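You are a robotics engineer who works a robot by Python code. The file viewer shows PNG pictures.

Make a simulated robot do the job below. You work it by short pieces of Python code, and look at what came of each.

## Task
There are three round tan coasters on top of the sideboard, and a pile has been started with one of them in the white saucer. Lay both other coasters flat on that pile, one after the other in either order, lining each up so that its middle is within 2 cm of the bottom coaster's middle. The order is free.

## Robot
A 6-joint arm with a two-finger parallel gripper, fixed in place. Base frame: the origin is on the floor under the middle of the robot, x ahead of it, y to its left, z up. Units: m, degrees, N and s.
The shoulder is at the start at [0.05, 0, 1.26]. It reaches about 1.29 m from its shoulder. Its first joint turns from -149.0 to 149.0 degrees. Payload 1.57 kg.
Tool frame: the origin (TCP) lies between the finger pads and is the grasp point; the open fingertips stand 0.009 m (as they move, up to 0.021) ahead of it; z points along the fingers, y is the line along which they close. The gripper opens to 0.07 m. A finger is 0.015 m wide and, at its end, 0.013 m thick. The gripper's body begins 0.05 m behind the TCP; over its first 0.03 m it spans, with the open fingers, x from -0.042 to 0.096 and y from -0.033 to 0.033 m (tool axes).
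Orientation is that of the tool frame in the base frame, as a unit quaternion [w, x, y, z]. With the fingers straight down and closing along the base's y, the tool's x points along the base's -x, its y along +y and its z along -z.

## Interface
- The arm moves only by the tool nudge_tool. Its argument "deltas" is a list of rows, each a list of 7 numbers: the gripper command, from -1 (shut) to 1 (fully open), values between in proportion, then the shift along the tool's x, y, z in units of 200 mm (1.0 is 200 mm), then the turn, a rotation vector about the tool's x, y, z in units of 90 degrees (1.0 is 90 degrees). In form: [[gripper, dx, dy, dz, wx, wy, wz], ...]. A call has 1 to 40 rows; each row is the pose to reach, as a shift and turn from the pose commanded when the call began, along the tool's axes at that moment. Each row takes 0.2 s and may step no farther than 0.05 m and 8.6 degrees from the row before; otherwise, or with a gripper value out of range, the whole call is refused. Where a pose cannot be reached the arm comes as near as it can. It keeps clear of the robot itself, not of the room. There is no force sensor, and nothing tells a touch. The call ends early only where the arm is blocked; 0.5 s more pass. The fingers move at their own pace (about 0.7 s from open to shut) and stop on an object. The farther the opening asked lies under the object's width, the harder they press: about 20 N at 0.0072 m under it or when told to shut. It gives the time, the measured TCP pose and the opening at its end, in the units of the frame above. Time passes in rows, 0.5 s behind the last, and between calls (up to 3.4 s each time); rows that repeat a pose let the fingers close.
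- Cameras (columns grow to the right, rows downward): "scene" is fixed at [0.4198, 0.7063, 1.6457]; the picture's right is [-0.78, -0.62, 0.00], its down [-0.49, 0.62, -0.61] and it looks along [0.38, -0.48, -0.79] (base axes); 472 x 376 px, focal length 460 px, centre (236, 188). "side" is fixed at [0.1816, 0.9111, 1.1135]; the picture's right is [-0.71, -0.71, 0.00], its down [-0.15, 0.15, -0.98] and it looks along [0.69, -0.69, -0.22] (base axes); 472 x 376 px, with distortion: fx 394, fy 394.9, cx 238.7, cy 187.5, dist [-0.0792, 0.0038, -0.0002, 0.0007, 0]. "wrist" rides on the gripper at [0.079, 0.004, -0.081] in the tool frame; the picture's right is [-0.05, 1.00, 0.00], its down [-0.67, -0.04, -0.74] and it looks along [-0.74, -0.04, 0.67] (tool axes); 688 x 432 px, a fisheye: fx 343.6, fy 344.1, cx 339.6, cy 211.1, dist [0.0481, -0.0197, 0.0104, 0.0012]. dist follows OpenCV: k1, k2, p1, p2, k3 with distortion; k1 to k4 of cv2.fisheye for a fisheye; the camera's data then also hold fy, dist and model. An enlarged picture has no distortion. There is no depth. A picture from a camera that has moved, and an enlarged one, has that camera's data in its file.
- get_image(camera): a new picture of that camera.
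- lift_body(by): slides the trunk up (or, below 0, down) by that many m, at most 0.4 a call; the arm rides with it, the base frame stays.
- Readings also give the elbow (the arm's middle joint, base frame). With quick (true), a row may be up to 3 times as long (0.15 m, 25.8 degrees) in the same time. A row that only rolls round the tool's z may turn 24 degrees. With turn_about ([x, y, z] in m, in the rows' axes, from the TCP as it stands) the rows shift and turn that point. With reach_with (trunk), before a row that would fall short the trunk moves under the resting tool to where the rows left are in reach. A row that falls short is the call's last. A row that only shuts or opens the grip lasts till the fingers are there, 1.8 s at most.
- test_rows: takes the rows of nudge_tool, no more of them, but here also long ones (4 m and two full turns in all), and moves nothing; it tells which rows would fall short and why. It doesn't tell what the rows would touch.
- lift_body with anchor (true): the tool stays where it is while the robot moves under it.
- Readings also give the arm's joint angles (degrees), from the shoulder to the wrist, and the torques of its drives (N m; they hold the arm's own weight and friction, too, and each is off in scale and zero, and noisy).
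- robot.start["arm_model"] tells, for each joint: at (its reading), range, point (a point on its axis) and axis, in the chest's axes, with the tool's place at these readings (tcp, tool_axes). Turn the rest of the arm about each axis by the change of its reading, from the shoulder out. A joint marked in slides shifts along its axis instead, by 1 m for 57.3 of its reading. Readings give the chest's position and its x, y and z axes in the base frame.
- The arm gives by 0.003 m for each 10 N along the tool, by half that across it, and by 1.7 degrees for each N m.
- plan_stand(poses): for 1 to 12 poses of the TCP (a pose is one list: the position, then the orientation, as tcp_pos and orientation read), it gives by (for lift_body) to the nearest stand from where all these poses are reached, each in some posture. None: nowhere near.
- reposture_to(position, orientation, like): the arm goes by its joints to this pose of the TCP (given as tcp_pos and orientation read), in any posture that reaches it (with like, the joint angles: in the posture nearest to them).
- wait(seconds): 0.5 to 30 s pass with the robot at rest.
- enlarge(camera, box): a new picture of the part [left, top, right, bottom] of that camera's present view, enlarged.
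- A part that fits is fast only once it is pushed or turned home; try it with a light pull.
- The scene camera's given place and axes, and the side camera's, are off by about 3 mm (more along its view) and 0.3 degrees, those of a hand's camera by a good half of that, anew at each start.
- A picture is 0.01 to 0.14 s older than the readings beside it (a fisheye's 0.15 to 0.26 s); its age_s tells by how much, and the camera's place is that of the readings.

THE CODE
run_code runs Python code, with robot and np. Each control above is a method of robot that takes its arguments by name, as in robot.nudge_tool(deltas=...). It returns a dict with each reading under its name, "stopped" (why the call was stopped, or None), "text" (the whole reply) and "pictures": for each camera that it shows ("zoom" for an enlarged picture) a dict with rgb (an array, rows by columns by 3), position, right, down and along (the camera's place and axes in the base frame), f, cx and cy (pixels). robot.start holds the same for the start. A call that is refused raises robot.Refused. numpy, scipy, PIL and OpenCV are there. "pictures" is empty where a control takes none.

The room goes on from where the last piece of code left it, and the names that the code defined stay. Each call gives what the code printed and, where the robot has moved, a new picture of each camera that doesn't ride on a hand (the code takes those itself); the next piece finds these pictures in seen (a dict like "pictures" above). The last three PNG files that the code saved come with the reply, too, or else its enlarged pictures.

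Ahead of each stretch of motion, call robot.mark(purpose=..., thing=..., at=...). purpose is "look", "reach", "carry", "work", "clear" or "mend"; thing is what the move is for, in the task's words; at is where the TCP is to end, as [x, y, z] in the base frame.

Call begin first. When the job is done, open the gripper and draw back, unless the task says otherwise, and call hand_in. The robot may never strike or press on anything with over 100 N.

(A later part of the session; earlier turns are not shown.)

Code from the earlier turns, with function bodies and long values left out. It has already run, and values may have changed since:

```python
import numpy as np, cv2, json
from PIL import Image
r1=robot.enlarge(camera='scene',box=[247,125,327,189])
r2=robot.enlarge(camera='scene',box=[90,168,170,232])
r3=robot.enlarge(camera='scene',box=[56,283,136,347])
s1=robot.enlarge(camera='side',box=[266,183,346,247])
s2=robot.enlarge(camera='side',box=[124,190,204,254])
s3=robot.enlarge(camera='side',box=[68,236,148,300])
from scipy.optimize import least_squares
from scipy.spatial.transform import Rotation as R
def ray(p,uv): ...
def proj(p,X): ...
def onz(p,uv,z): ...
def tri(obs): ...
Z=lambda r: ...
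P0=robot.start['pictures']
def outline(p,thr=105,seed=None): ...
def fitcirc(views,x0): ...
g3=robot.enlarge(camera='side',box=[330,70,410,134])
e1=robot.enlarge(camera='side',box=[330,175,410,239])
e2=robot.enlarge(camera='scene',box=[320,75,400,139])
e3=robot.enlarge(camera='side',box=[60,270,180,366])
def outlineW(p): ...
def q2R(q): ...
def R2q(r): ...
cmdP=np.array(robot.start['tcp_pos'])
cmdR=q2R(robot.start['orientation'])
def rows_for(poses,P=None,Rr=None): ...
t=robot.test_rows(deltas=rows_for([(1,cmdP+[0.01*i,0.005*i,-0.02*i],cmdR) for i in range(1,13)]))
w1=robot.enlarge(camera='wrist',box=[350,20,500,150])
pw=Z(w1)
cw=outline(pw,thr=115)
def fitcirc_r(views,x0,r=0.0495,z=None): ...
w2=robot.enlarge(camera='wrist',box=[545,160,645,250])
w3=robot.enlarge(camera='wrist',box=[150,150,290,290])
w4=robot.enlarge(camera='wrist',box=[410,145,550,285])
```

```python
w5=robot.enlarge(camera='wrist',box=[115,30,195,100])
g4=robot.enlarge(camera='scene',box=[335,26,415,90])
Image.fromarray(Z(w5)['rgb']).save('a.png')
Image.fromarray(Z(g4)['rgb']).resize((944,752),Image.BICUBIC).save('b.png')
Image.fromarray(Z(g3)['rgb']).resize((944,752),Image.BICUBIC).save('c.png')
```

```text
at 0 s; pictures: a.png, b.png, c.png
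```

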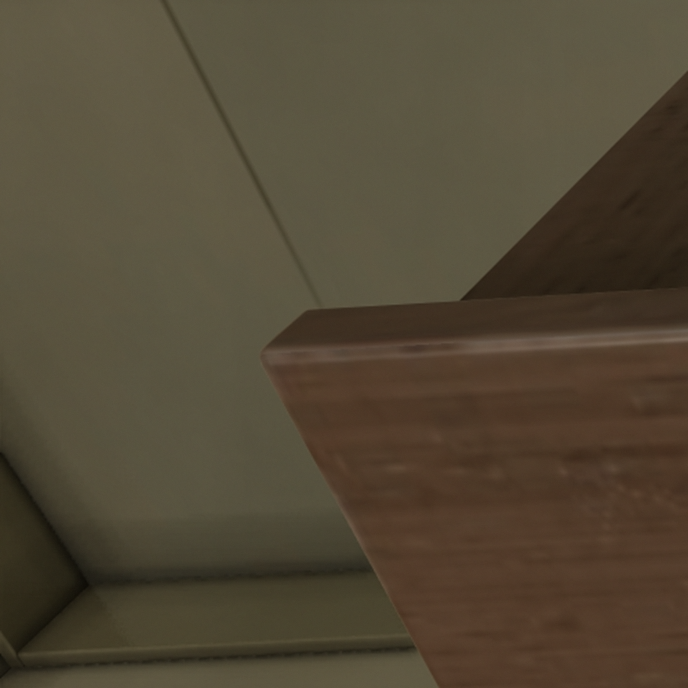

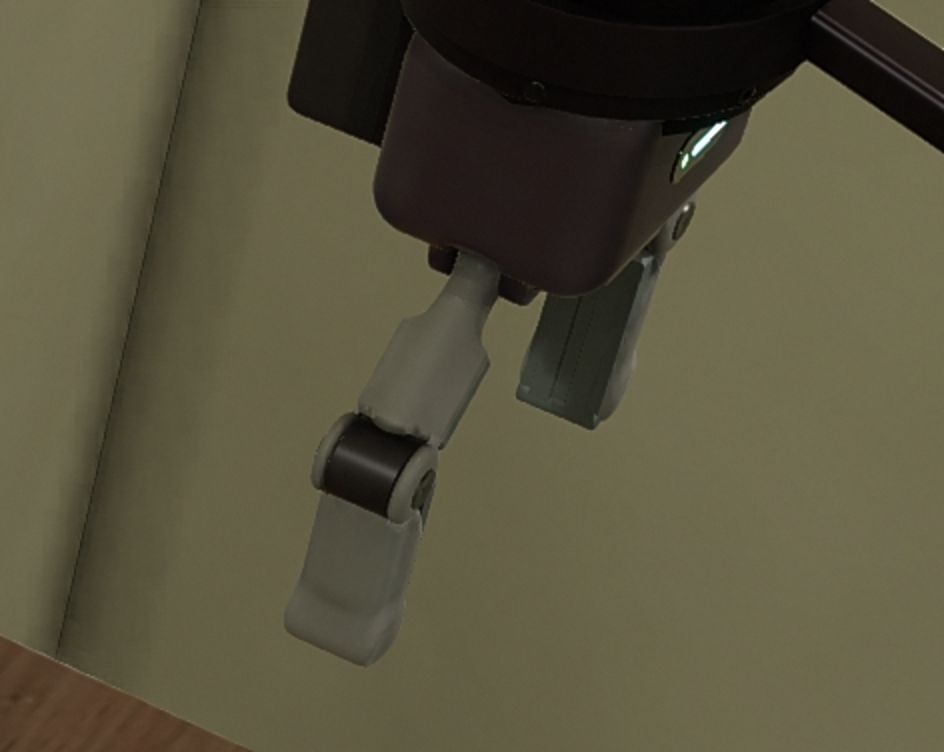

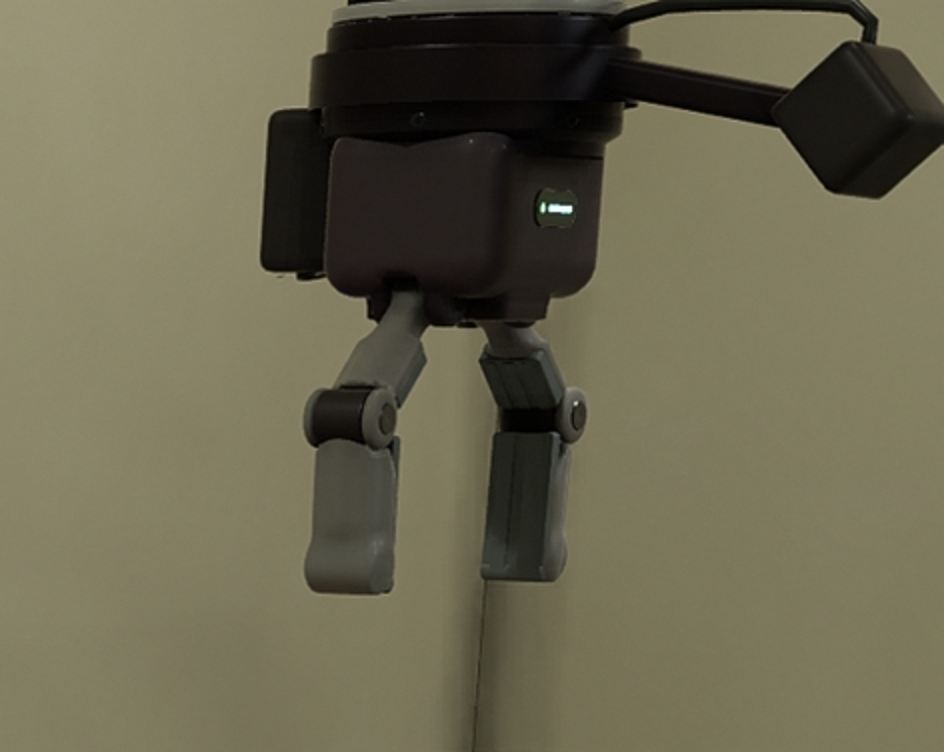

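```python
def tag(r,cam,state):
    p=dict(Z(r)) if 'pictures' in r else dict(r)
    p['cam']=cam; p['tp']=np.array(state['tcp_pos']); p['tR']=q2R(state['orientation']); return p
st0=robot.start
def corr(p,C):
    c=C[p['cam']]; q=dict(p)
    if p['cam']=='wrist':
        dt=p['tR'].apply(c[:3]); dr=R.from_rotvec(p['tR'].apply(c[3:]))
    else: dt=c[:3]; dr=R.from_rotvec(c[3:])
    q['position']=p['position']+dt
    for k in ('right','down','along'): q[k]=dr.apply(p[k])
    return q
T=lambda r,c,s=st0: tag(r,c,s)
# point observations: name -> list of (picture, uv, sigma_px)
PT={'corner':[(T(e1,'side'),(312,148),2),(T(e2,'scene'),(334,146),2),(T(w5,'wrist'),(263,355),3)],
    'knot':[(T(s1,'side'),(200,134),1.5),(T(r1,'scene'),(189,17),1.5),(T(w1,'wrist'),(45,646),2)],
    'knot2':[(T(s2,'side'),(355,304),1.5),(T(P0['scene'],'scene'),(480/3,727/3),0.6),(T(w2,'wrist'),(585,63),2)],
    'spot1':[(T(r1,'scene'),(120,105),1.5),(T(w1,'wrist'),(234,621),1.5)],
    'spot2':[(T(r1,'scene'),(35,315),1.5),(T(w1,'wrist'),(617,557),1.5)],
    'spot3':[(T(s2,'side'),(436,247),1.5),(T(w2,'wrist'),(310,149),1.5),(T(P0['scene'],'scene'),(514/3,645/3),0.6)],
    'spot4':[(T(e3,'side'),(360,41),1.5),(T(P0['scene'],'scene'),(434/3,1001/3),0.5)]}
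onTable={'knot','knot2','spot1','spot2','spot3','spot4'}
# gripper observations (picture, uv, feature, sigma)
GO=[(T(w3,'wrist'),(157,472),'pin-',2),(T(w4,'wrist'),(428,446),'pin+',2),
    (T(g4,'scene'),(212,245),'pin+',1),(T(g4,'scene'),(342,110.5),'pin-',1),
    (T(g3,'side'),(193,208),'pin+',1),(T(g3,'side'),(289.5,207.5),'pin-',1),
    (T(w3,'wrist'),(447,98),'c+-',5),(T(w3,'wrist'),(498,236),'c--',5),(T(w4,'wrist'),(139,95),'c++',5),(T(w4,'wrist'),(107,232),'c-+',5),
    (T(g4,'scene'),(297,214),'c+-',1.5),(T(g4,'scene'),(258,199),'c--',1.5),(T(g3,'side'),(274.5,291),'c+-',1.5),(T(g3,'side'),(241,289.5),'c--',1.5)]
def sub(c,n=40): return c[np.linspace(0,len(c)-1,min(n,len(c))).astype(int)]
def ol(r,**k): return sub(outline(Z(r),**k))+0.5
CO={'A':[(T(r1,'scene'),ol(r1)),(T(s1,'side'),ol(s1)),(T(w1,'wrist'),ol(w1,thr=115))],
    'S':[(T(r2,'scene'),ol(r2)),(T(s2,'side'),ol(s2)),(T(w2,'wrist'),ol(w2,thr=115))],
    'B':[(T(r3,'scene'),ol(r3)),(T(s3,'side'),ol(s3))]}
def circ_res(p,c,x):
    Q=onz(p,c,x[2]); n=Q[:,:2]-x[:2]; rr=np.linalg.norm(n,axis=1)
    Q2=np.c_[x[:2]+n/rr[:,None]*x[3],np.full(len(Q),x[2])]
    t=np.c_[-n[:,1],n[:,0],0*rr]/rr[:,None]
    a=proj(p,Q2);b=proj(p,Q2+t*1e-4);tt=b-a;tt/=np.linalg.norm(tt,axis=1,keepdims=True)
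    e=c-a; return e[:,0]*tt[:,1]-e[:,1]*tt[:,0]
def BA(verbose=True):
    V={'scene':np.zeros(6),'side':np.zeros(6),'wrist':np.zeros(6),'zt':np.array([0.802]),'th':np.array([0.005]),'r':np.array([0.0495]),
       'pin':np.array([0.009,0.042,-0.025]),'ctip':np.array([0.0075,0.0348,0.009])}
    for k,o in PT.items(): V['p_'+k]=tri([(p,uv) for p,uv,s in o])[0]
    for k,o in CO.items():
        V['c_'+k]=onz(o[0][0],o[0][1].mean(0),0.82 if k[0]=='S' else 0.807)[0]
    keys=list(V); sz=np.cumsum([0]+[len(V[k]) for k in keys])
    un=lambda x:{k:x[sz[i]:sz[i+1]] for i,k in enumerate(keys)}
    def res(x,det=False):
        v=un(x); out={}
        for c in ('scene','side'): out['pr'+c]=np.r_[v[c][:3]/0.003,v[c][3:]/np.radians(0.3)]
        out['prw']=np.r_[v['wrist'][:3]/0.0018,v['wrist'][3:]/np.radians(0.18)]
        out['prt']=(v['ctip']-[0.0072,0.0348,0.009])/[0.0007,0.0005,0.0006]
        out['th']=(v['th']-0.0047)/0.0005
        for k,o in PT.items():
            out[k]=np.concatenate([(proj(corr(p,v),v['p_'+k])[0]-uv)/s for p,uv,s in o])
            if k in onTable: out[k+'z']=(v['p_'+k][2:]-v['zt'])/0.0002
        g=[]
        for p,uv,f,s in GO:
            if f[:3]=='pin': L_=v['pin']*[1,1 if f[3]=='+' else -1,1]
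            else: L_=v['ctip']*[1 if f[1]=='+' else -1,1 if f[2]=='+' else -1,1]
            g.append((proj(corr(p,v),p['tp']+p['tR'].apply(L_))[0]-uv)/s)
        out['g']=np.concatenate(g)
        for k,o in CO.items():
            xx=np.r_[v['c_'+k],v['r']]
            for i,(p,c) in enumerate(o): out[k+str(i)]=circ_res(corr(p,v),c,xx)/2.5
            if k[0]!='S': out[k+'z']=(xx[2:3]-v['zt']-v['th'])/0.0002
        return out if det else np.concatenate(list(out.values()))
    s=least_squares(res,np.concatenate([V[k] for k in keys]),x_scale=0.001,loss='soft_l1')
    v=un(s.x); sd=un(np.sqrt(np.diag(np.linalg.inv(s.jac.T@s.jac))))
    if verbose:
        for k in keys: print(k,v[k],'+-',sd[k])
        print({k:round(float(np.sqrt(np.mean(a**2))),2) for k,a in res(s.x,True).items()})
    return v
CAL=BA()
```

```text
scene [ 0.0022 -0.001   0.0006 -0.0015  0.0013 -0.0005] +- [0.0019 0.0021 0.0017 0.0016 0.0021 0.0018]
side [-0.0001 -0.     -0.0007  0.0015  0.0032  0.0005] +- [0.0021 0.0022 0.0017 0.001  0.0019 0.0019]
wrist [ 0.0017  0.0006  0.0003  0.0012 -0.0014 -0.0003] +- [0.0006 0.0003 0.0008 0.0015 0.002  0.0019]
zt [0.796] +- [0.0012]
th [0.0052] +- [0.0004]
r [0.0499] +- [0.0001]
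pin [ 0.0084  0.0462 -0.0278] +- [0.0004 0.0003 0.0007]
ctip [0.0076 0.0355 0.009 ] +- [0.0002 0.0003 0.0006]
p_corner [ 0.7192 -0.3011  0.7936] +- [0.001  0.0018 0.0018]
p_knot [ 0.8664 -0.0418  0.796 ] +- [0.0011 0.0009 0.0012]
p_knot2 [0.8665 0.3997 0.796 ] +- [0.0014 0.0012 0.0012]
p_spot1 [0.8591 0.0208 0.796 ] +- [0.0011 0.0008 0.0012]
p_spot2 [0.8216 0.1336 0.796 ] +- [0.0021 0.0009 0.0012]
p_spot3 [0.8971 0.3339 0.796 ] +- [0.0013 0.0011 0.0012]
p_spot4 [0.751  0.5627 0.796 ] +- [0.0015 0.0015 0.0012]
c_A [0.7929 0.0324 0.8012] +- [0.0008 0.0006 0.0011]
c_S [0.9832 0.3713 0.8131] +- [0.0015 0.0012 0.0013]
c_B [0.8467 0.5952 0.8013] +- [0.0015 0.0015 0.0011]
{'prscene': 0.38, 'prside': 0.29, 'prw': 0.49, 'prt': 0.92, 'th': 1.03, 'corner': 0.2, 'knot': 0.35, 'knotz': 0.0, 'knot2': 0.61, 'knot2z': 0.1, 'spot1': 0.24, 'spot1z': 0.01, 'spot2': 17.5, 'spot2z': 0.04, 'spot3': 0.21, 'spot3z': 0.16, 'spot4': 0.2, 'spot4z': 0.06, 'g': 0.74, 'A0': 0.16, 'A1': 0.27, 'A2': 1.44, 'Az': 0.03, 'S0': 0.21, 'S1': 0.2, 'S2': 0.25, 'B0': 0.13, 'B1': 0.32, 'Bz': 0.27}
at 0 s; pictures: none, as the robot has not moved
```

```python
PT['spot2'][1]=(T(w1,'wrist'),(631,491),2)
c=outline(Z(w1),thr=115)+0.5
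c=c[c[:,1]>400]; c=c[~((c[:,0]<200)&(c[:,1]<480))]
CO['A'][2]=(T(w1,'wrist'),sub(c))
CAL=BA()
zt=CAL['zt'][0]
C_=lambda r,cam,s=st0: corr(T(r,cam,s),CAL)
print('edge side',onz(C_(e3,'side'),[(0,220),(160,158),(300,102),(470,37)],zt-0.001))
print('edge side',onz(C_(e1,'side'),[(200,188),(300,152)],zt-0.001))
print('edge scene',onz(C_(r1,'scene'),[(300,370),(400,255),(470,185)],zt-0.001))
print('edge wrist',onz(C_(w1,'wrist'),[(20,182),(200,168),(480,153),(670,144)],zt-0.001))
print('rim',fitcirc([(C_(r2,'scene'),outlineW(Z(r2))+.5),(C_(s2,'side'),outlineW(Z(s2))+.5),(C_(w2,'wrist'),outlineW(Z(w2))+.5)],[0.977,0.377,0.82,0.07]))
```

```text
scene [ 0.0025 -0.0015  0.0011 -0.0007  0.0018 -0.0005] +- [0.0019 0.0022 0.0018 0.0016 0.0021 0.0018]
side [-0.0004 -0.     -0.0006  0.0017  0.0033  0.0008] +- [0.0022 0.0023 0.0017 0.001  0.0019 0.0019]
wrist [ 0.0014  0.0006  0.0006  0.0011 -0.0014 -0.0005] +- [0.0006 0.0003 0.0008 0.0015 0.0019 0.0019]
zt [0.7957] +- [0.0012]
th [0.0053] +- [0.0004]
r [0.0499] +- [0.0001]
pin [ 0.0084  0.046  -0.0277] +- [0.0004 0.0003 0.0007]
ctip [0.0076 0.0354 0.009 ] +- [0.0002 0.0003 0.0006]
p_corner [ 0.7194 -0.301   0.7934] +- [0.001  0.0018 0.0019]
p_knot [ 0.8664 -0.0418  0.7957] +- [0.0011 0.0009 0.0012]
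p_knot2 [0.8666 0.3997 0.7957] +- [0.0014 0.0013 0.0012]
p_spot1 [0.8592 0.0208 0.7957] +- [0.0011 0.0008 0.0012]
p_spot2 [0.8175 0.1366 0.7957] +- [0.0011 0.0008 0.0012]
p_spot3 [0.8973 0.3339 0.7957] +- [0.0013 0.0012 0.0012]
p_spot4 [0.7511 0.5627 0.7957] +- [0.0015 0.0016 0.0012]
c_A [0.7928 0.0325 0.8011] +- [0.0009 0.0006 0.0011]
c_S [0.9833 0.3714 0.8128] +- [0.0015 0.0012 0.0013]
c_B [0.8468 0.5953 0.8011] +- [0.0015 0.0015 0.0012]
{'prscene': 0.45, 'prside': 0.31, 'prw': 0.45, 'prt': 0.78, 'th': 1.22, 'corner': 0.15, 'knot': 0.24, 'knotz': 0.03, 'knot2': 0.58, 'knot2z': 0.07, 'spot1': 0.07, 'spot1z': 0.01, 'spot2': 0.41, 'spot2z': 0.11, 'spot3': 0.16, 'spot3z': 0.12, 'spot4': 0.17, 'spot4z': 0.05, 'g': 0.79, 'A0': 0.15, 'A1': 0.28, 'A2': 0.55, 'Az': 0.1, 'S0': 0.22, 'S1': 0.19, 'S2': 0.25, 'B0': 0.13, 'B1': 0.32, 'Bz': 0.22}
edge side [[0.7193 0.7429 0.7947]
 [0.7188 0.6792 0.7947]
 [0.7198 0.6139 0.7947]
 [0.7185 0.5216 0.7947]]
edge side [[ 0.7209 -0.1724  0.7947]
 [ 0.7179 -0.2822  0.7947]]
edge scene [[ 0.7182  0.093   0.7947]
 [ 0.7192  0.017   0.7947]
 [ 0.7168 -0.0342  0.7947]]
edge wrist [[ 0.72   -0.0474  0.7947]
 [ 0.719  -0.0018  0.7947]
 [ 0.7192  0.0681  0.7947]
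 [ 0.7196  0.1149  0.7947]]
rim (array([0.9834, 0.3713, 0.8158, 0.075 ]), np.float64(0.5611875749422045))
at 0 s; pictures: none, as the robot has not moved
```

```python
L=0.1862
def ori(psi,th,rho):
    psi,th,rho=np.radians([psi,th,rho])
    z=np.array([np.cos(th)*np.cos(psi),np.cos(th)*np.sin(psi),-np.sin(th)]); y=np.array([-np.sin(psi),np.cos(psi),0]); x=np.cross(y,z)
    return R.from_matrix(np.c_[x,y,z])*R.from_rotvec([0,0,rho])
def ss(t): t=np.clip(t,0,1); return t*t*(3-2*t)
def path(fn,step=0.035,ang=7.5,nmin=3,ease=ss):
    for n in range(nmin,41):
        ps=[fn(ease(i/n)) for i in range(n+1)]
        if all(np.linalg.norm(b[1]-a[1])<=step and np.degrees((a[2].inv()*b[2]).magnitude())<=ang for a,b in zip(ps,ps[1:])): return ps[1:]
    raise ValueError('too long')
def show(r):
    print({k:r[k] for k in ('stopped','t','tcp_pos','orientation','gripper_width','joint angles','joint torques','chest position') if k in r})
    print('err',np.array(r['tcp_pos'])-cmdP,np.degrees((q2R(r['orientation'])*cmdR.inv()).as_rotvec()))
def go(poses,**k):
    global cmdP,cmdR,st
    rows=rows_for(poses)
    t=robot.test_rows(deltas=rows)
    if 'would fall short' in t['text'] and 'no row' not in t['text'].lower() and 'none' not in t['text'].lower():
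        print('NOT RUN',t['text']); raise RuntimeError('short')
    r=robot.nudge_tool(deltas=rows,**k)
    cmdP,cmdR=np.array(poses[-1][1]),poses[-1][2]; st=r; show(r)
    if r['stopped']: print(r['text']); raise RuntimeError('stopped')
    return r
def lift(by):
    global cmdP,st
    r=robot.lift_body(by=float(by)); cmdP=cmdP+[0,0,by]; st=r; show(r)
    if r['stopped']: print(r['text']); raise RuntimeError('stopped')
    return r
cmdP=np.array(robot.start['tcp_pos']); cmdR=ori(0,90,0)
cA=CAL['c_A']; p0=cmdP.copy(); p1=np.array([cA[0]+0.055,cA[1],p0[2]])
ps=path(lambda s:(1,p0+(p1-p0)*s,cmdR),step=0.04)
print(len(ps),robot.test_rows(deltas=rows_for(ps)))
```

```text
8 {'stopped': None, 'text': 'every row is in reach', 'every row is in reach': '', 'pictures': {}}
at 0 s; pictures: scene, side
```

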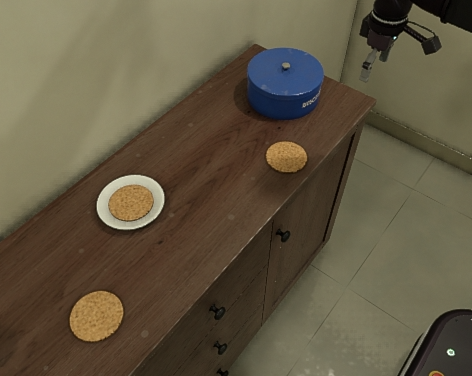

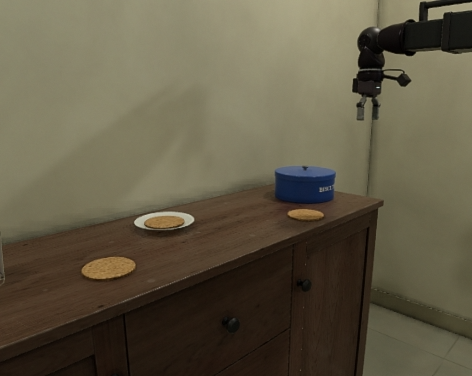

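```python
robot.mark(purpose='reach',thing='near coaster',at=[float(p1[0]),float(p1[1]),float(zt+0.0105)])
go(ps)
lift(zt+0.009+0.010-st['tcp_pos'][2])
st1=st
wi=robot.get_image(camera='wrist'); Image.fromarray(wi['pictures']['wrist']['rgb']).save('w.png')
def zoom_at(cam,X,half,state=None):
    base=P0[cam] if cam!='wrist' else robot.get_image(camera='wrist')['pictures']['wrist']
    u=proj(base,X)[0]; W,H=(688,432) if cam=='wrist' else (472,376)
    hx,hy=(half,half) if cam=='wrist' else (half,half*0.8)
    u=np.clip(u,[hx,hy],[W-hx,H-hy])
    r=robot.enlarge(camera=cam,box=[int(u[0]-hx),int(u[1]-hy),int(u[0]+hx),int(u[1]+hy)])
    return T(r,cam,state or st)
def save(p,name,k=2):
    im=Image.fromarray(p['rgb']); im.resize((im.width*k,im.height*k),Image.BICUBIC).save(name)
za=zoom_at('side',cmdP+[-0.03,0,0],40); zb=zoom_at('scene',cmdP+[-0.03,0,0],40)
save(za,'a.png'); save(zb,'b.png')
```

```text
{'stopped': None, 't': 2.0, 'tcp_pos': [0.8493, 0.0331, 1.0735], 'orientation': [0.0, 0.0, 1.0, -0.001], 'gripper_width': 0.0696, 'joint angles': [-2.4, 0.0, 9.2, 9.2, -0.1, -90.0, 2.4], 'joint torques': [0.54, 0.0, -0.71, -0.41, 0.08, 0.07, 0.01], 'chest position': [0.0004, 0.0002, 1.2593]}
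err [0.0015 0.0006 0.0006] [-0.1146  0.     -0.    ]
{'stopped': None, 't': 5.4, 'tcp_pos': [0.8489, 0.0318, 0.816], 'orientation': [0.0, 0.0, 1.0, 0.0], 'gripper_width': 0.0696, 'joint angles': [-2.3, 0.0, 9.2, 9.2, 0.0, -90.0, 2.3], 'joint torques': [0.0, 0.11, -0.03, 0.24, 0.03, 0.0, 0.01], 'chest position': [-0.0008, 0.0013, 0.9998]}
err [ 0.0011 -0.0007  0.0019] [0. 0. 0.]
at 5 s; pictures: scene, side, w.png, a.png, b.png
```

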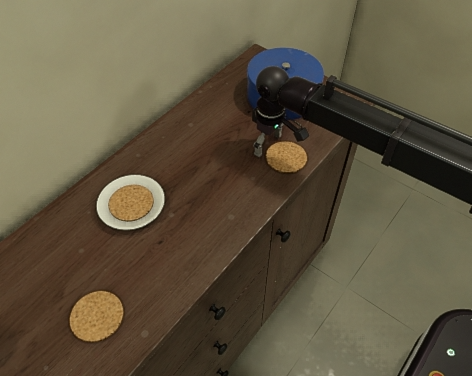

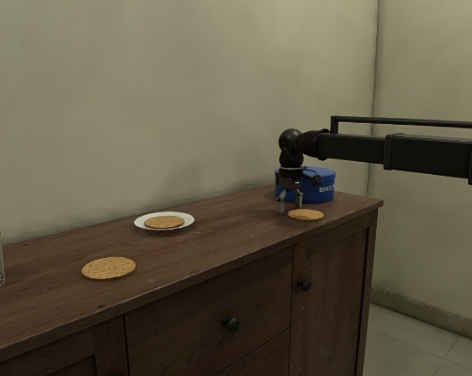

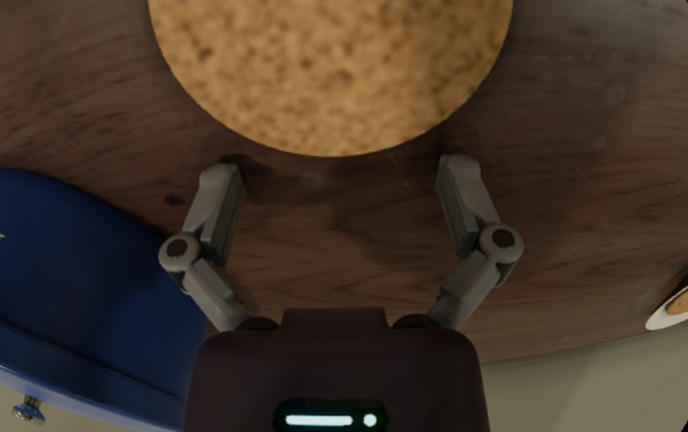

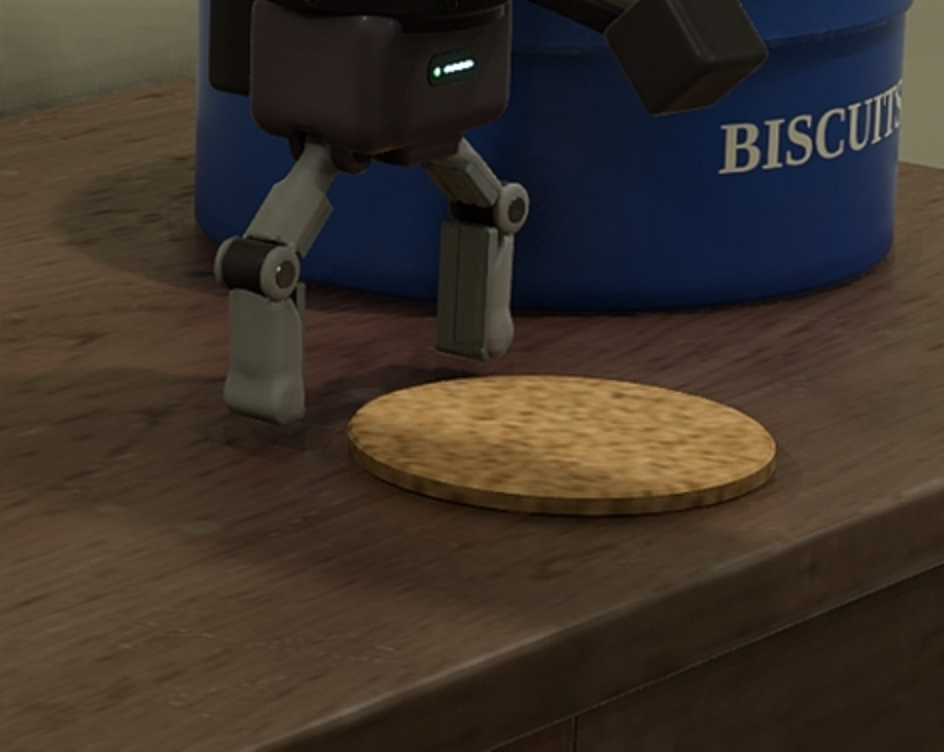

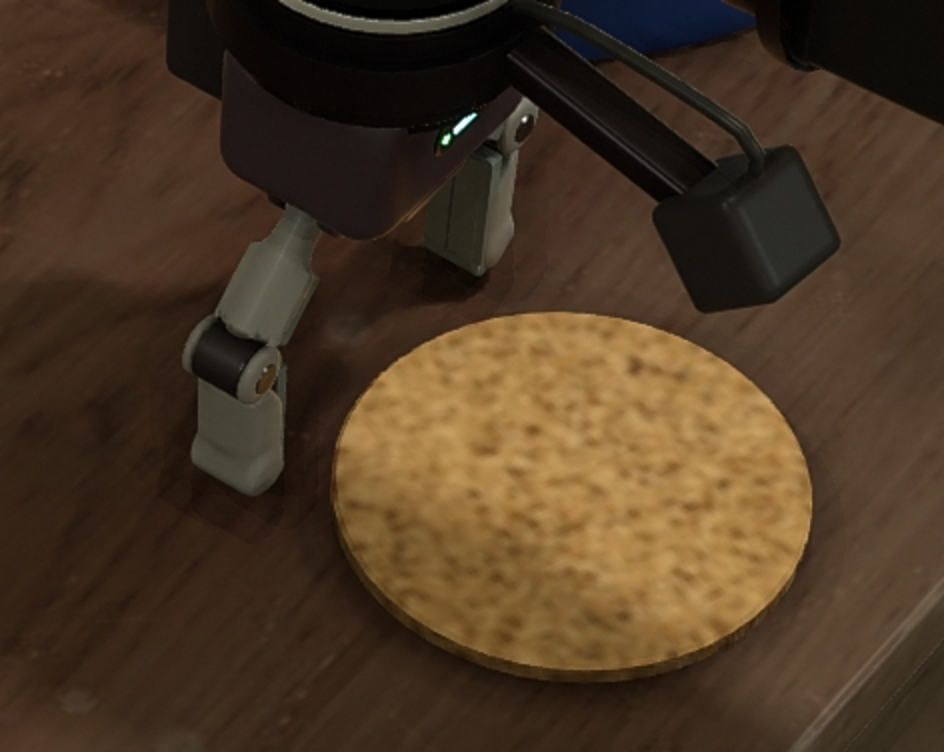

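```python
wa=T(robot.enlarge(camera='wrist',box=[230,20,450,240]),'wrist',st1)
wb=T(robot.enlarge(camera='wrist',box=[130,110,250,230]),'wrist',st1)
wc=T(robot.enlarge(camera='wrist',box=[550,70,660,180]),'wrist',st1)
wfull=T(wi['pictures']['wrist'],'wrist',st1)
```

```text
at 5 s; pictures: 037_zoom.png, 038_zoom.png, 039_zoom.png
```

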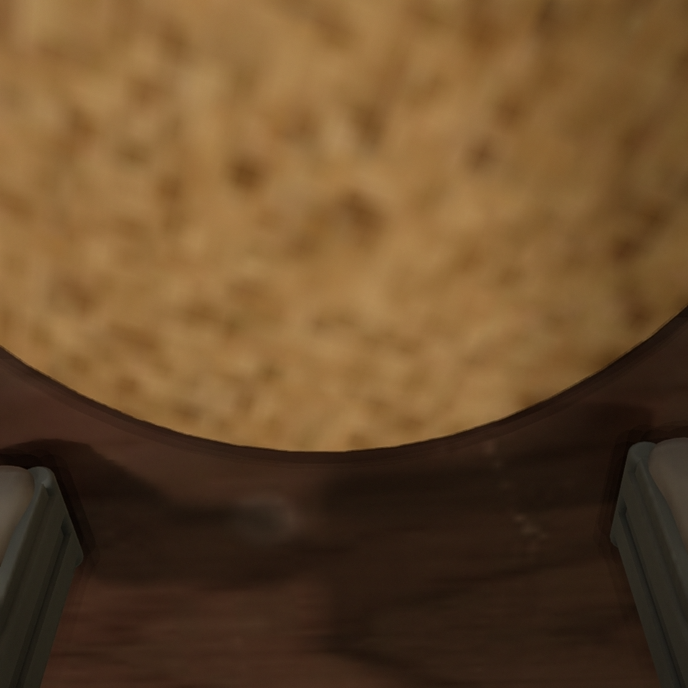

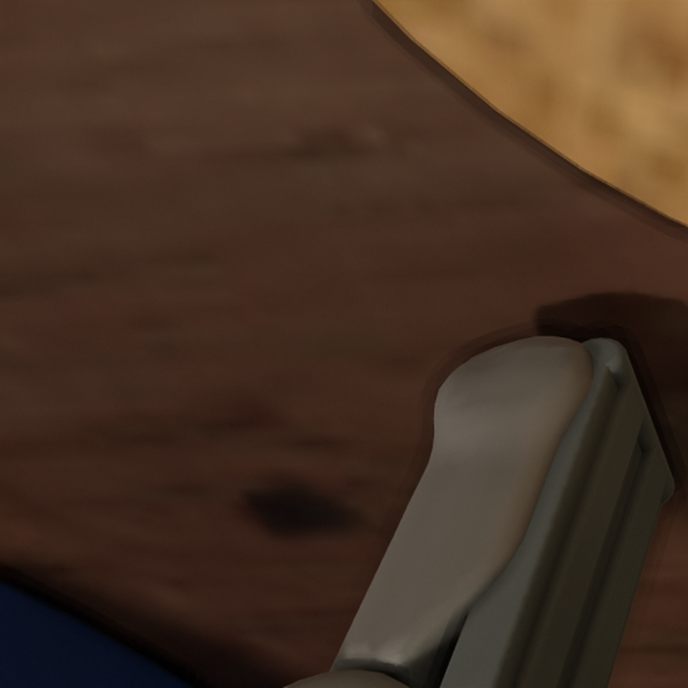

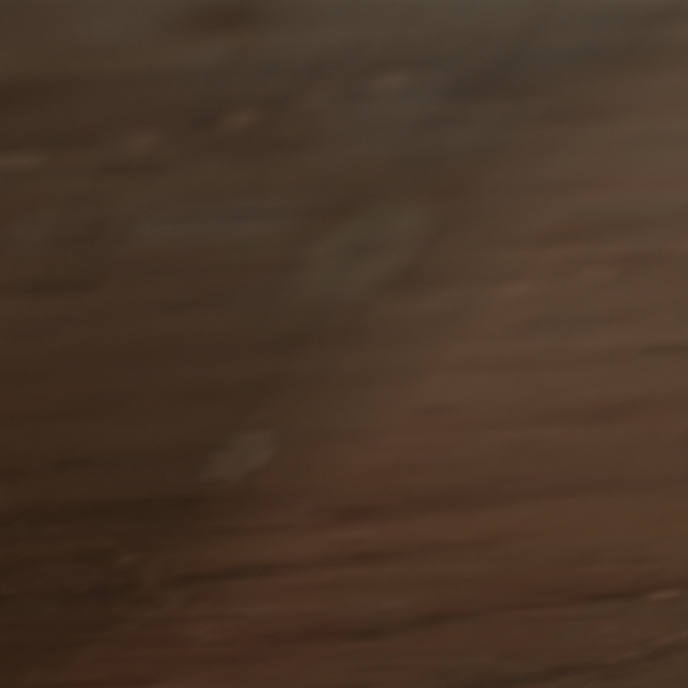

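```python
def key(p): return 'st_%.4f_%.4f_%.4f'%tuple(p['tp'])
def corr(p,C):
    c=C[p['cam']]; q=dict(p); s=C.get(key(p),np.zeros(6)); sr=R.from_rotvec(s[3:])
    q['tp']=p['tp']+s[:3]; q['tR']=sr*p['tR']
    if p['cam']=='wrist':
        q['position']=q['tp']+sr.apply(p['position']-p['tp'])+q['tR'].apply(c[:3]); dr=R.from_rotvec(q['tR'].apply(c[3:]))*sr
    else: q['position']=p['position']+c[:3]; dr=R.from_rotvec(c[3:])
    for k in ('right','down','along'): q[k]=dr.apply(p[k])
    return q
PT['spot1'].append((wa,(265,519),4)); PT['knot'].append((wb,(298,508),8)); PT['spot2'].append((wc,(367,250),8))
GO+= [(za,(142,137),'pin+',0.7),(za,(258,105),'pin-',0.7),(zb,(133,189),'pin+',0.7),(zb,(262.5,63),'pin-',0.7),
      (za,(243.5,179),'c+-',1.2),(za,(218.5,173.5),'c--',1.2),(zb,(240,137),'c+-',1.2),(zb,(212.5,122.5),'c--',1.2)]
c=outline(wfull,thr=100)+0.5; c=c[c[:,1]>4]
CO['A'].append((wfull,sub(c)))
def BA(verbose=True):
    V={'scene':np.zeros(6),'side':np.zeros(6),'wrist':np.zeros(6),'zt':np.array([0.796]),'th':np.array([0.005]),'r':np.array([0.05]),
       'pin':np.array([0.0084,0.046,-0.0277]),'ctip':np.array([0.0075,0.0348,0.009])}
    sts=sorted({key(g[0]) for g in GO}|{key(p) for o in CO.values() for p,c in o if p['cam']=='wrist'})
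    for k in sts: V[k]=np.zeros(6)
    for k,o in PT.items(): V['p_'+k]=tri([(p,uv) for p,uv,s in o])[0]
    for k,o in CO.items():
        V['c_'+k]=onz(corr(o[0][0],CAL),o[0][1].mean(0),0.813 if k[0]=='S' else 0.801)[0]
    keys=list(V); sz=np.cumsum([0]+[len(V[k]) for k in keys])
    un=lambda x:{k:x[sz[i]:sz[i+1]] for i,k in enumerate(keys)}
    def res(x,det=False):
        v=un(x); out={}
        for c in ('scene','side'): out['pr'+c]=np.r_[v[c][:3]/0.003,v[c][3:]/np.radians(0.3)]
        out['prw']=np.r_[v['wrist'][:3]/0.0018,v['wrist'][3:]/np.radians(0.18)]
        for k in sts: out[k]=np.r_[v[k][:3]/0.001,v[k][3:]/np.radians(0.1)]
        out['prt']=(v['ctip']-[0.0072,0.0348,0.009])/[0.0007,0.0005,0.0006]
        out['th']=(v['th']-0.005)/0.0005
        for k,o in PT.items():
            out[k]=np.concatenate([(proj(corr(p,v),v['p_'+k])[0]-uv)/s for p,uv,s in o])
            if k in onTable: out[k+'z']=(v['p_'+k][2:]-v['zt'])/0.0002
        g=[]
        for p,uv,f,s in GO:
            if f[:3]=='pin': L_=v['pin']*[1,1 if f[3]=='+' else -1,1]
            else: L_=v['ctip']*[1 if f[1]=='+' else -1,1 if f[2]=='+' else -1,1]
            q=corr(p,v); g.append((proj(q,q['tp']+q['tR'].apply(L_))[0]-uv)/s)
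        out['g']=np.concatenate(g)
        for k,o in CO.items():
            xx=np.r_[v['c_'+k],v['r']]
            for i,(p,c) in enumerate(o): out[k+str(i)]=circ_res(corr(p,v),c,xx)/2.5
            if k[0]!='S': out[k+'z']=(xx[2:3]-v['zt']-v['th'])/0.0002
        return out if det else np.concatenate(list(out.values()))
    s=least_squares(res,np.concatenate([V[k] for k in keys]),x_scale=0.001,loss='soft_l1')
    v=un(s.x); cov=np.linalg.inv(s.jac.T@s.jac); sd=un(np.sqrt(np.diag(cov)))
    if verbose:
        for k in keys: print(k,v[k],'+-',sd[k])
        print({k:round(float(np.sqrt(np.mean(a**2))),2) for k,a in res(s.x,True).items()})
        for k in sts:
            a=np.zeros(len(s.x)); a[sz[keys.index(k)]+2]=1; a[sz[keys.index('zt')]]=-1; a[sz[keys.index('ctip')]+2]=-1
            print(k,'tip gap if vertical',float(k.split('_')[3])+a@s.x,'+-',np.sqrt(a@cov@a))
    return v
CAL=BA(); zt=CAL['zt'][0]
```

```text
scene [ 0.0028 -0.0019  0.0013 -0.0014  0.0017 -0.0007] +- [0.002  0.0022 0.002  0.0016 0.0019 0.0019]
side [ 0.0006 -0.0007 -0.001   0.0007  0.0023  0.    ] +- [0.0022 0.0022 0.0018 0.0011 0.0018 0.0019]
wrist [ 0.0017  0.0007 -0.0001  0.0012 -0.0006  0.0004] +- [0.0005 0.0003 0.0007 0.0016 0.0022 0.0019]
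zt [0.797] +- [0.0013]
th [0.0052] +- [0.0003]
r [0.0498] +- [0.0001]
pin [ 0.0084  0.0462 -0.028 ] +- [0.0003 0.0002 0.0007]
ctip [0.0075 0.0357 0.009 ] +- [0.0002 0.0003 0.0006]
st_0.6722_-0.0600_1.0729 [ 0.0001 -0.0006  0.0006 -0.0002 -0.0011  0.0008] +- [0.0008 0.001  0.0009 0.0014 0.0019 0.0017]
st_0.8489_0.0318_0.8160 [-0.0005  0.0011 -0.0007  0.0003  0.0007 -0.0008] +- [0.0009 0.0011 0.001  0.0017 0.0019 0.0018]
p_corner [ 0.7193 -0.3014  0.7949] +- [0.0012 0.002  0.0019]
p_knot [ 0.8664 -0.0422  0.7971] +- [0.0011 0.0013 0.0013]
p_knot2 [0.8666 0.399  0.797 ] +- [0.0014 0.0014 0.0013]
p_spot1 [0.8592 0.0204 0.797 ] +- [0.0011 0.0011 0.0013]
p_spot2 [0.8173 0.1363 0.7971] +- [0.0011 0.0012 0.0013]
p_spot3 [0.8972 0.3332 0.797 ] +- [0.0013 0.0013 0.0013]
p_spot4 [0.7511 0.562  0.797 ] +- [0.0016 0.0016 0.0013]
c_A [0.7928 0.0317 0.8023] +- [0.0009 0.001  0.0012]
c_S [0.9831 0.3706 0.8142] +- [0.0014 0.0013 0.0013]
c_B [0.8468 0.5944 0.8023] +- [0.0015 0.0015 0.0012]
{'prscene': 0.53, 'prside': 0.26, 'prw': 0.45, 'st_0.6722_-0.0600_1.0729': 0.48, 'st_0.8489_0.0318_0.8160': 0.63, 'prt': 1.06, 'th': 0.42, 'corner': 0.16, 'knot': 0.36, 'knotz': 0.02, 'knot2': 0.6, 'knot2z': 0.07, 'spot1': 0.36, 'spot1z': 0.02, 'spot2': 0.8, 'spot2z': 0.09, 'spot3': 0.14, 'spot3z': 0.1, 'spot4': 0.25, 'spot4z': 0.08, 'g': 1.29, 'A0': 0.2, 'A1': 0.39, 'A2': 0.53, 'A3': 7.84, 'Az': 0.02, 'S0': 0.21, 'S1': 0.2, 'S2': 0.26, 'B0': 0.14, 'B1': 0.33, 'Bz': 0.18}
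st_0.6722_-0.0600_1.0729 tip gap if vertical 0.26746203313141415 +- 0.000913682975640553
st_0.8489_0.0318_0.8160 tip gap if vertical 0.009249277052388427 +- 0.0006265220664725236
at 5 s; pictures: none, as the robot has not moved
```

```python
c=outline(wfull,thr=85)+0.5; c=c[c[:,1]>4]
im=cv2.GaussianBlur(wfull['rgb'],(0,0),0.7).astype(int)
m=((im[...,1]-im[...,2]>24)&(im[...,1]>60)).astype(np.uint8); m=cv2.morphologyEx(m,cv2.MORPH_CLOSE,np.ones((5,5),np.uint8))
cs,_=cv2.findContours(m,cv2.RETR_EXTERNAL,cv2.CHAIN_APPROX_NONE); c=max(cs,key=cv2.contourArea)[:,0,:]+0.5; c=c[c[:,1]>4]
CO['A'][3]=(wfull,sub(c))
CAL=BA(); zt=CAL['zt'][0]
def circ(x,r=0.05,n=120):
    th=np.linspace(0,2*np.pi,n); return np.c_[x[0]+r*np.cos(th),x[1]+r*np.sin(th),0*th+x[2]]
def overlay(p,pts,name,k=2,col=(0,255,255)):
    im=cv2.resize(p['rgb'],None,fx=k,fy=k,interpolation=cv2.INTER_CUBIC)
    for u in proj(corr(p,CAL),pts):
        if np.all(np.abs(u)<5000): cv2.circle(im,tuple(np.round(u*k).astype(int)),1,col,-1)
    Image.fromarray(im).save(name)
overlay(wfull,circ(CAL['c_A'],CAL['r'][0]),'a.png')
```

```text
scene [ 0.0028 -0.0021  0.0012 -0.0013  0.0015 -0.0007] +- [0.002  0.0022 0.002  0.0016 0.0019 0.0018]
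side [ 0.0008 -0.001  -0.0007  0.0007  0.0022 -0.    ] +- [0.0022 0.0023 0.0018 0.001  0.0018 0.0019]
wrist [ 0.0016  0.0007  0.0001  0.001  -0.001  -0.    ] +- [0.0005 0.0003 0.0007 0.0016 0.0022 0.0019]
zt [0.7974] +- [0.0014]
th [0.0053] +- [0.0003]
r [0.0498] +- [0.0001]
pin [ 0.0083  0.0462 -0.0279] +- [0.0003 0.0002 0.0007]
ctip [0.0075 0.0356 0.009 ] +- [0.0002 0.0003 0.0006]
st_0.6722_-0.0600_1.0729 [-0.     -0.0003  0.0009 -0.0003 -0.0009  0.0005] +- [0.0008 0.0009 0.0011 0.0014 0.0018 0.0016]
st_0.8489_0.0318_0.8160 [-0.0003  0.0007 -0.0011  0.0003  0.0004 -0.0003] +- [0.0008 0.0009 0.0012 0.0017 0.0018 0.0016]
p_corner [ 0.7192 -0.3009  0.7954] +- [0.0012 0.0018 0.002 ]
p_knot [ 0.8662 -0.042   0.7974] +- [0.0011 0.0011 0.0014]
p_knot2 [0.8664 0.399  0.7974] +- [0.0013 0.0013 0.0014]
p_spot1 [0.8589 0.0205 0.7974] +- [0.001  0.001  0.0014]
p_spot2 [0.8173 0.1362 0.7974] +- [0.001  0.001  0.0014]
p_spot3 [0.897  0.3333 0.7974] +- [0.0012 0.0012 0.0014]
p_spot4 [0.751  0.5619 0.7974] +- [0.0015 0.0016 0.0014]
c_A [0.7926 0.0321 0.8027] +- [0.0009 0.0009 0.0014]
c_S [0.9828 0.3707 0.8147] +- [0.0013 0.0012 0.0015]
c_B [0.8465 0.5943 0.8027] +- [0.0014 0.0015 0.0014]
{'prscene': 0.53, 'prside': 0.27, 'prw': 0.43, 'st_0.6722_-0.0600_1.0729': 0.46, 'st_0.8489_0.0318_0.8160': 0.55, 'prt': 0.98, 'th': 0.64, 'corner': 0.12, 'knot': 0.39, 'knotz': 0.03, 'knot2': 0.59, 'knot2z': 0.01, 'spot1': 0.15, 'spot1z': 0.02, 'spot2': 0.37, 'spot2z': 0.11, 'spot3': 0.11, 'spot3z': 0.03, 'spot4': 0.22, 'spot4z': 0.07, 'g': 0.93, 'A0': 0.19, 'A1': 0.36, 'A2': 0.54, 'A3': 4.2, 'Az': 0.08, 'S0': 0.22, 'S1': 0.2, 'S2': 0.26, 'B0': 0.13, 'B1': 0.32, 'Bz': 0.13}
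st_0.6722_-0.0600_1.0729 tip gap if vertical 0.26742636372223483 +- 0.0009181234621235092
st_0.8489_0.0318_0.8160 tip gap if vertical 0.00853484547179495 +- 0.0005459721891865163
at 5 s; pictures: a.png
```

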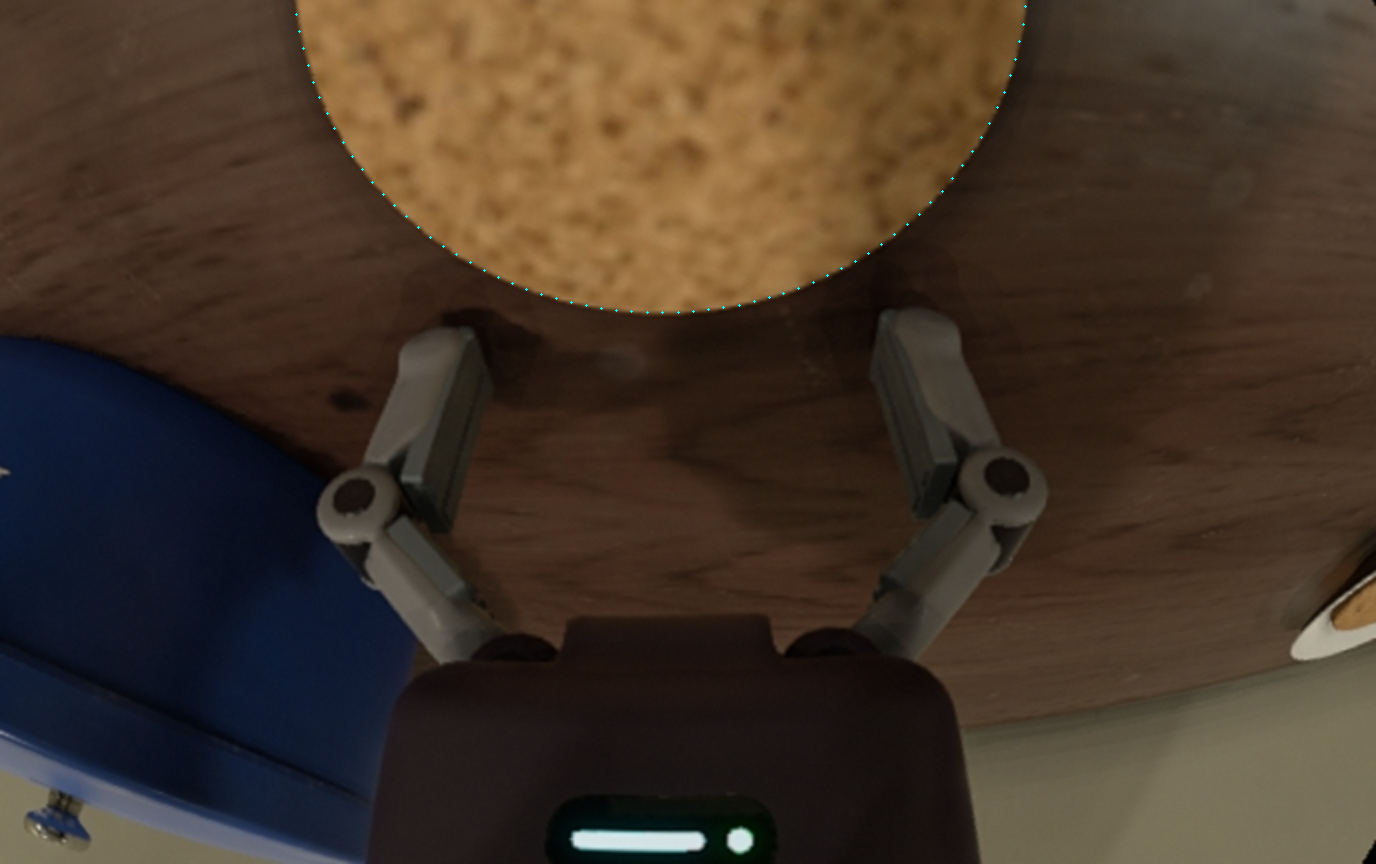

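```python
CO['A'][3]=(wfull,CO['A'][3][1][np.abs(circ_res(corr(wfull,CAL),CO['A'][3][1],np.r_[CAL['c_A'],CAL['r']]))<3])
lift(-0.007)
p0=cmdP.copy(); p1=np.array([0.777,cmdP[1],cmdP[2]])
robot.mark(purpose='work',thing='near coaster',at=[float(v) for v in p1])
go(path(lambda s:(1,p0+(p1-p0)*s,cmdR),step=0.014))
wi=robot.get_image(camera='wrist'); wf=T(wi['pictures']['wrist'],'wrist',st); save(wf,'w.png',1)
za=zoom_at('side',cmdP+[-0.03,0,0],40); zb=zoom_at('scene',cmdP+[-0.03,0,0],40)
save(za,'a.png'); save(zb,'b.png')
```

```text
{'stopped': None, 't': 6.1, 'tcp_pos': [0.8495, 0.0329, 0.8092], 'orientation': [0.001, 0.0, 1.0, 0.0], 'gripper_width': 0.0701, 'joint angles': [-2.3, 0.0, 9.2, 9.2, 0.0, -90.0, 2.4], 'joint torques': [0.31, 0.04, -0.08, 0.33, 0.04, 0.04, 0.01], 'chest position': [-0.0, -0.0007, 0.9945]}
err [0.0017 0.0004 0.0021] [ 0.     -0.1146  0.    ]
{'stopped': None, 't': 7.9, 'tcp_pos': [0.7799, 0.033, 0.8079], 'orientation': [0.0, 0.0, 1.0, 0.0], 'gripper_width': 0.0701, 'joint angles': [-2.5, 0.0, 7.2, 7.2, 0.0, -90.0, 2.6], 'joint torques': [-0.58, 0.03, -2.67, -2.42, 0.11, -0.38, 0.01], 'chest position': [0.0001, -0.0007, 0.9946]}
err [0.0029 0.0005 0.0008] [0. 0. 0.]
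at 8 s; pictures: scene, side, w.png, a.png, b.png
```

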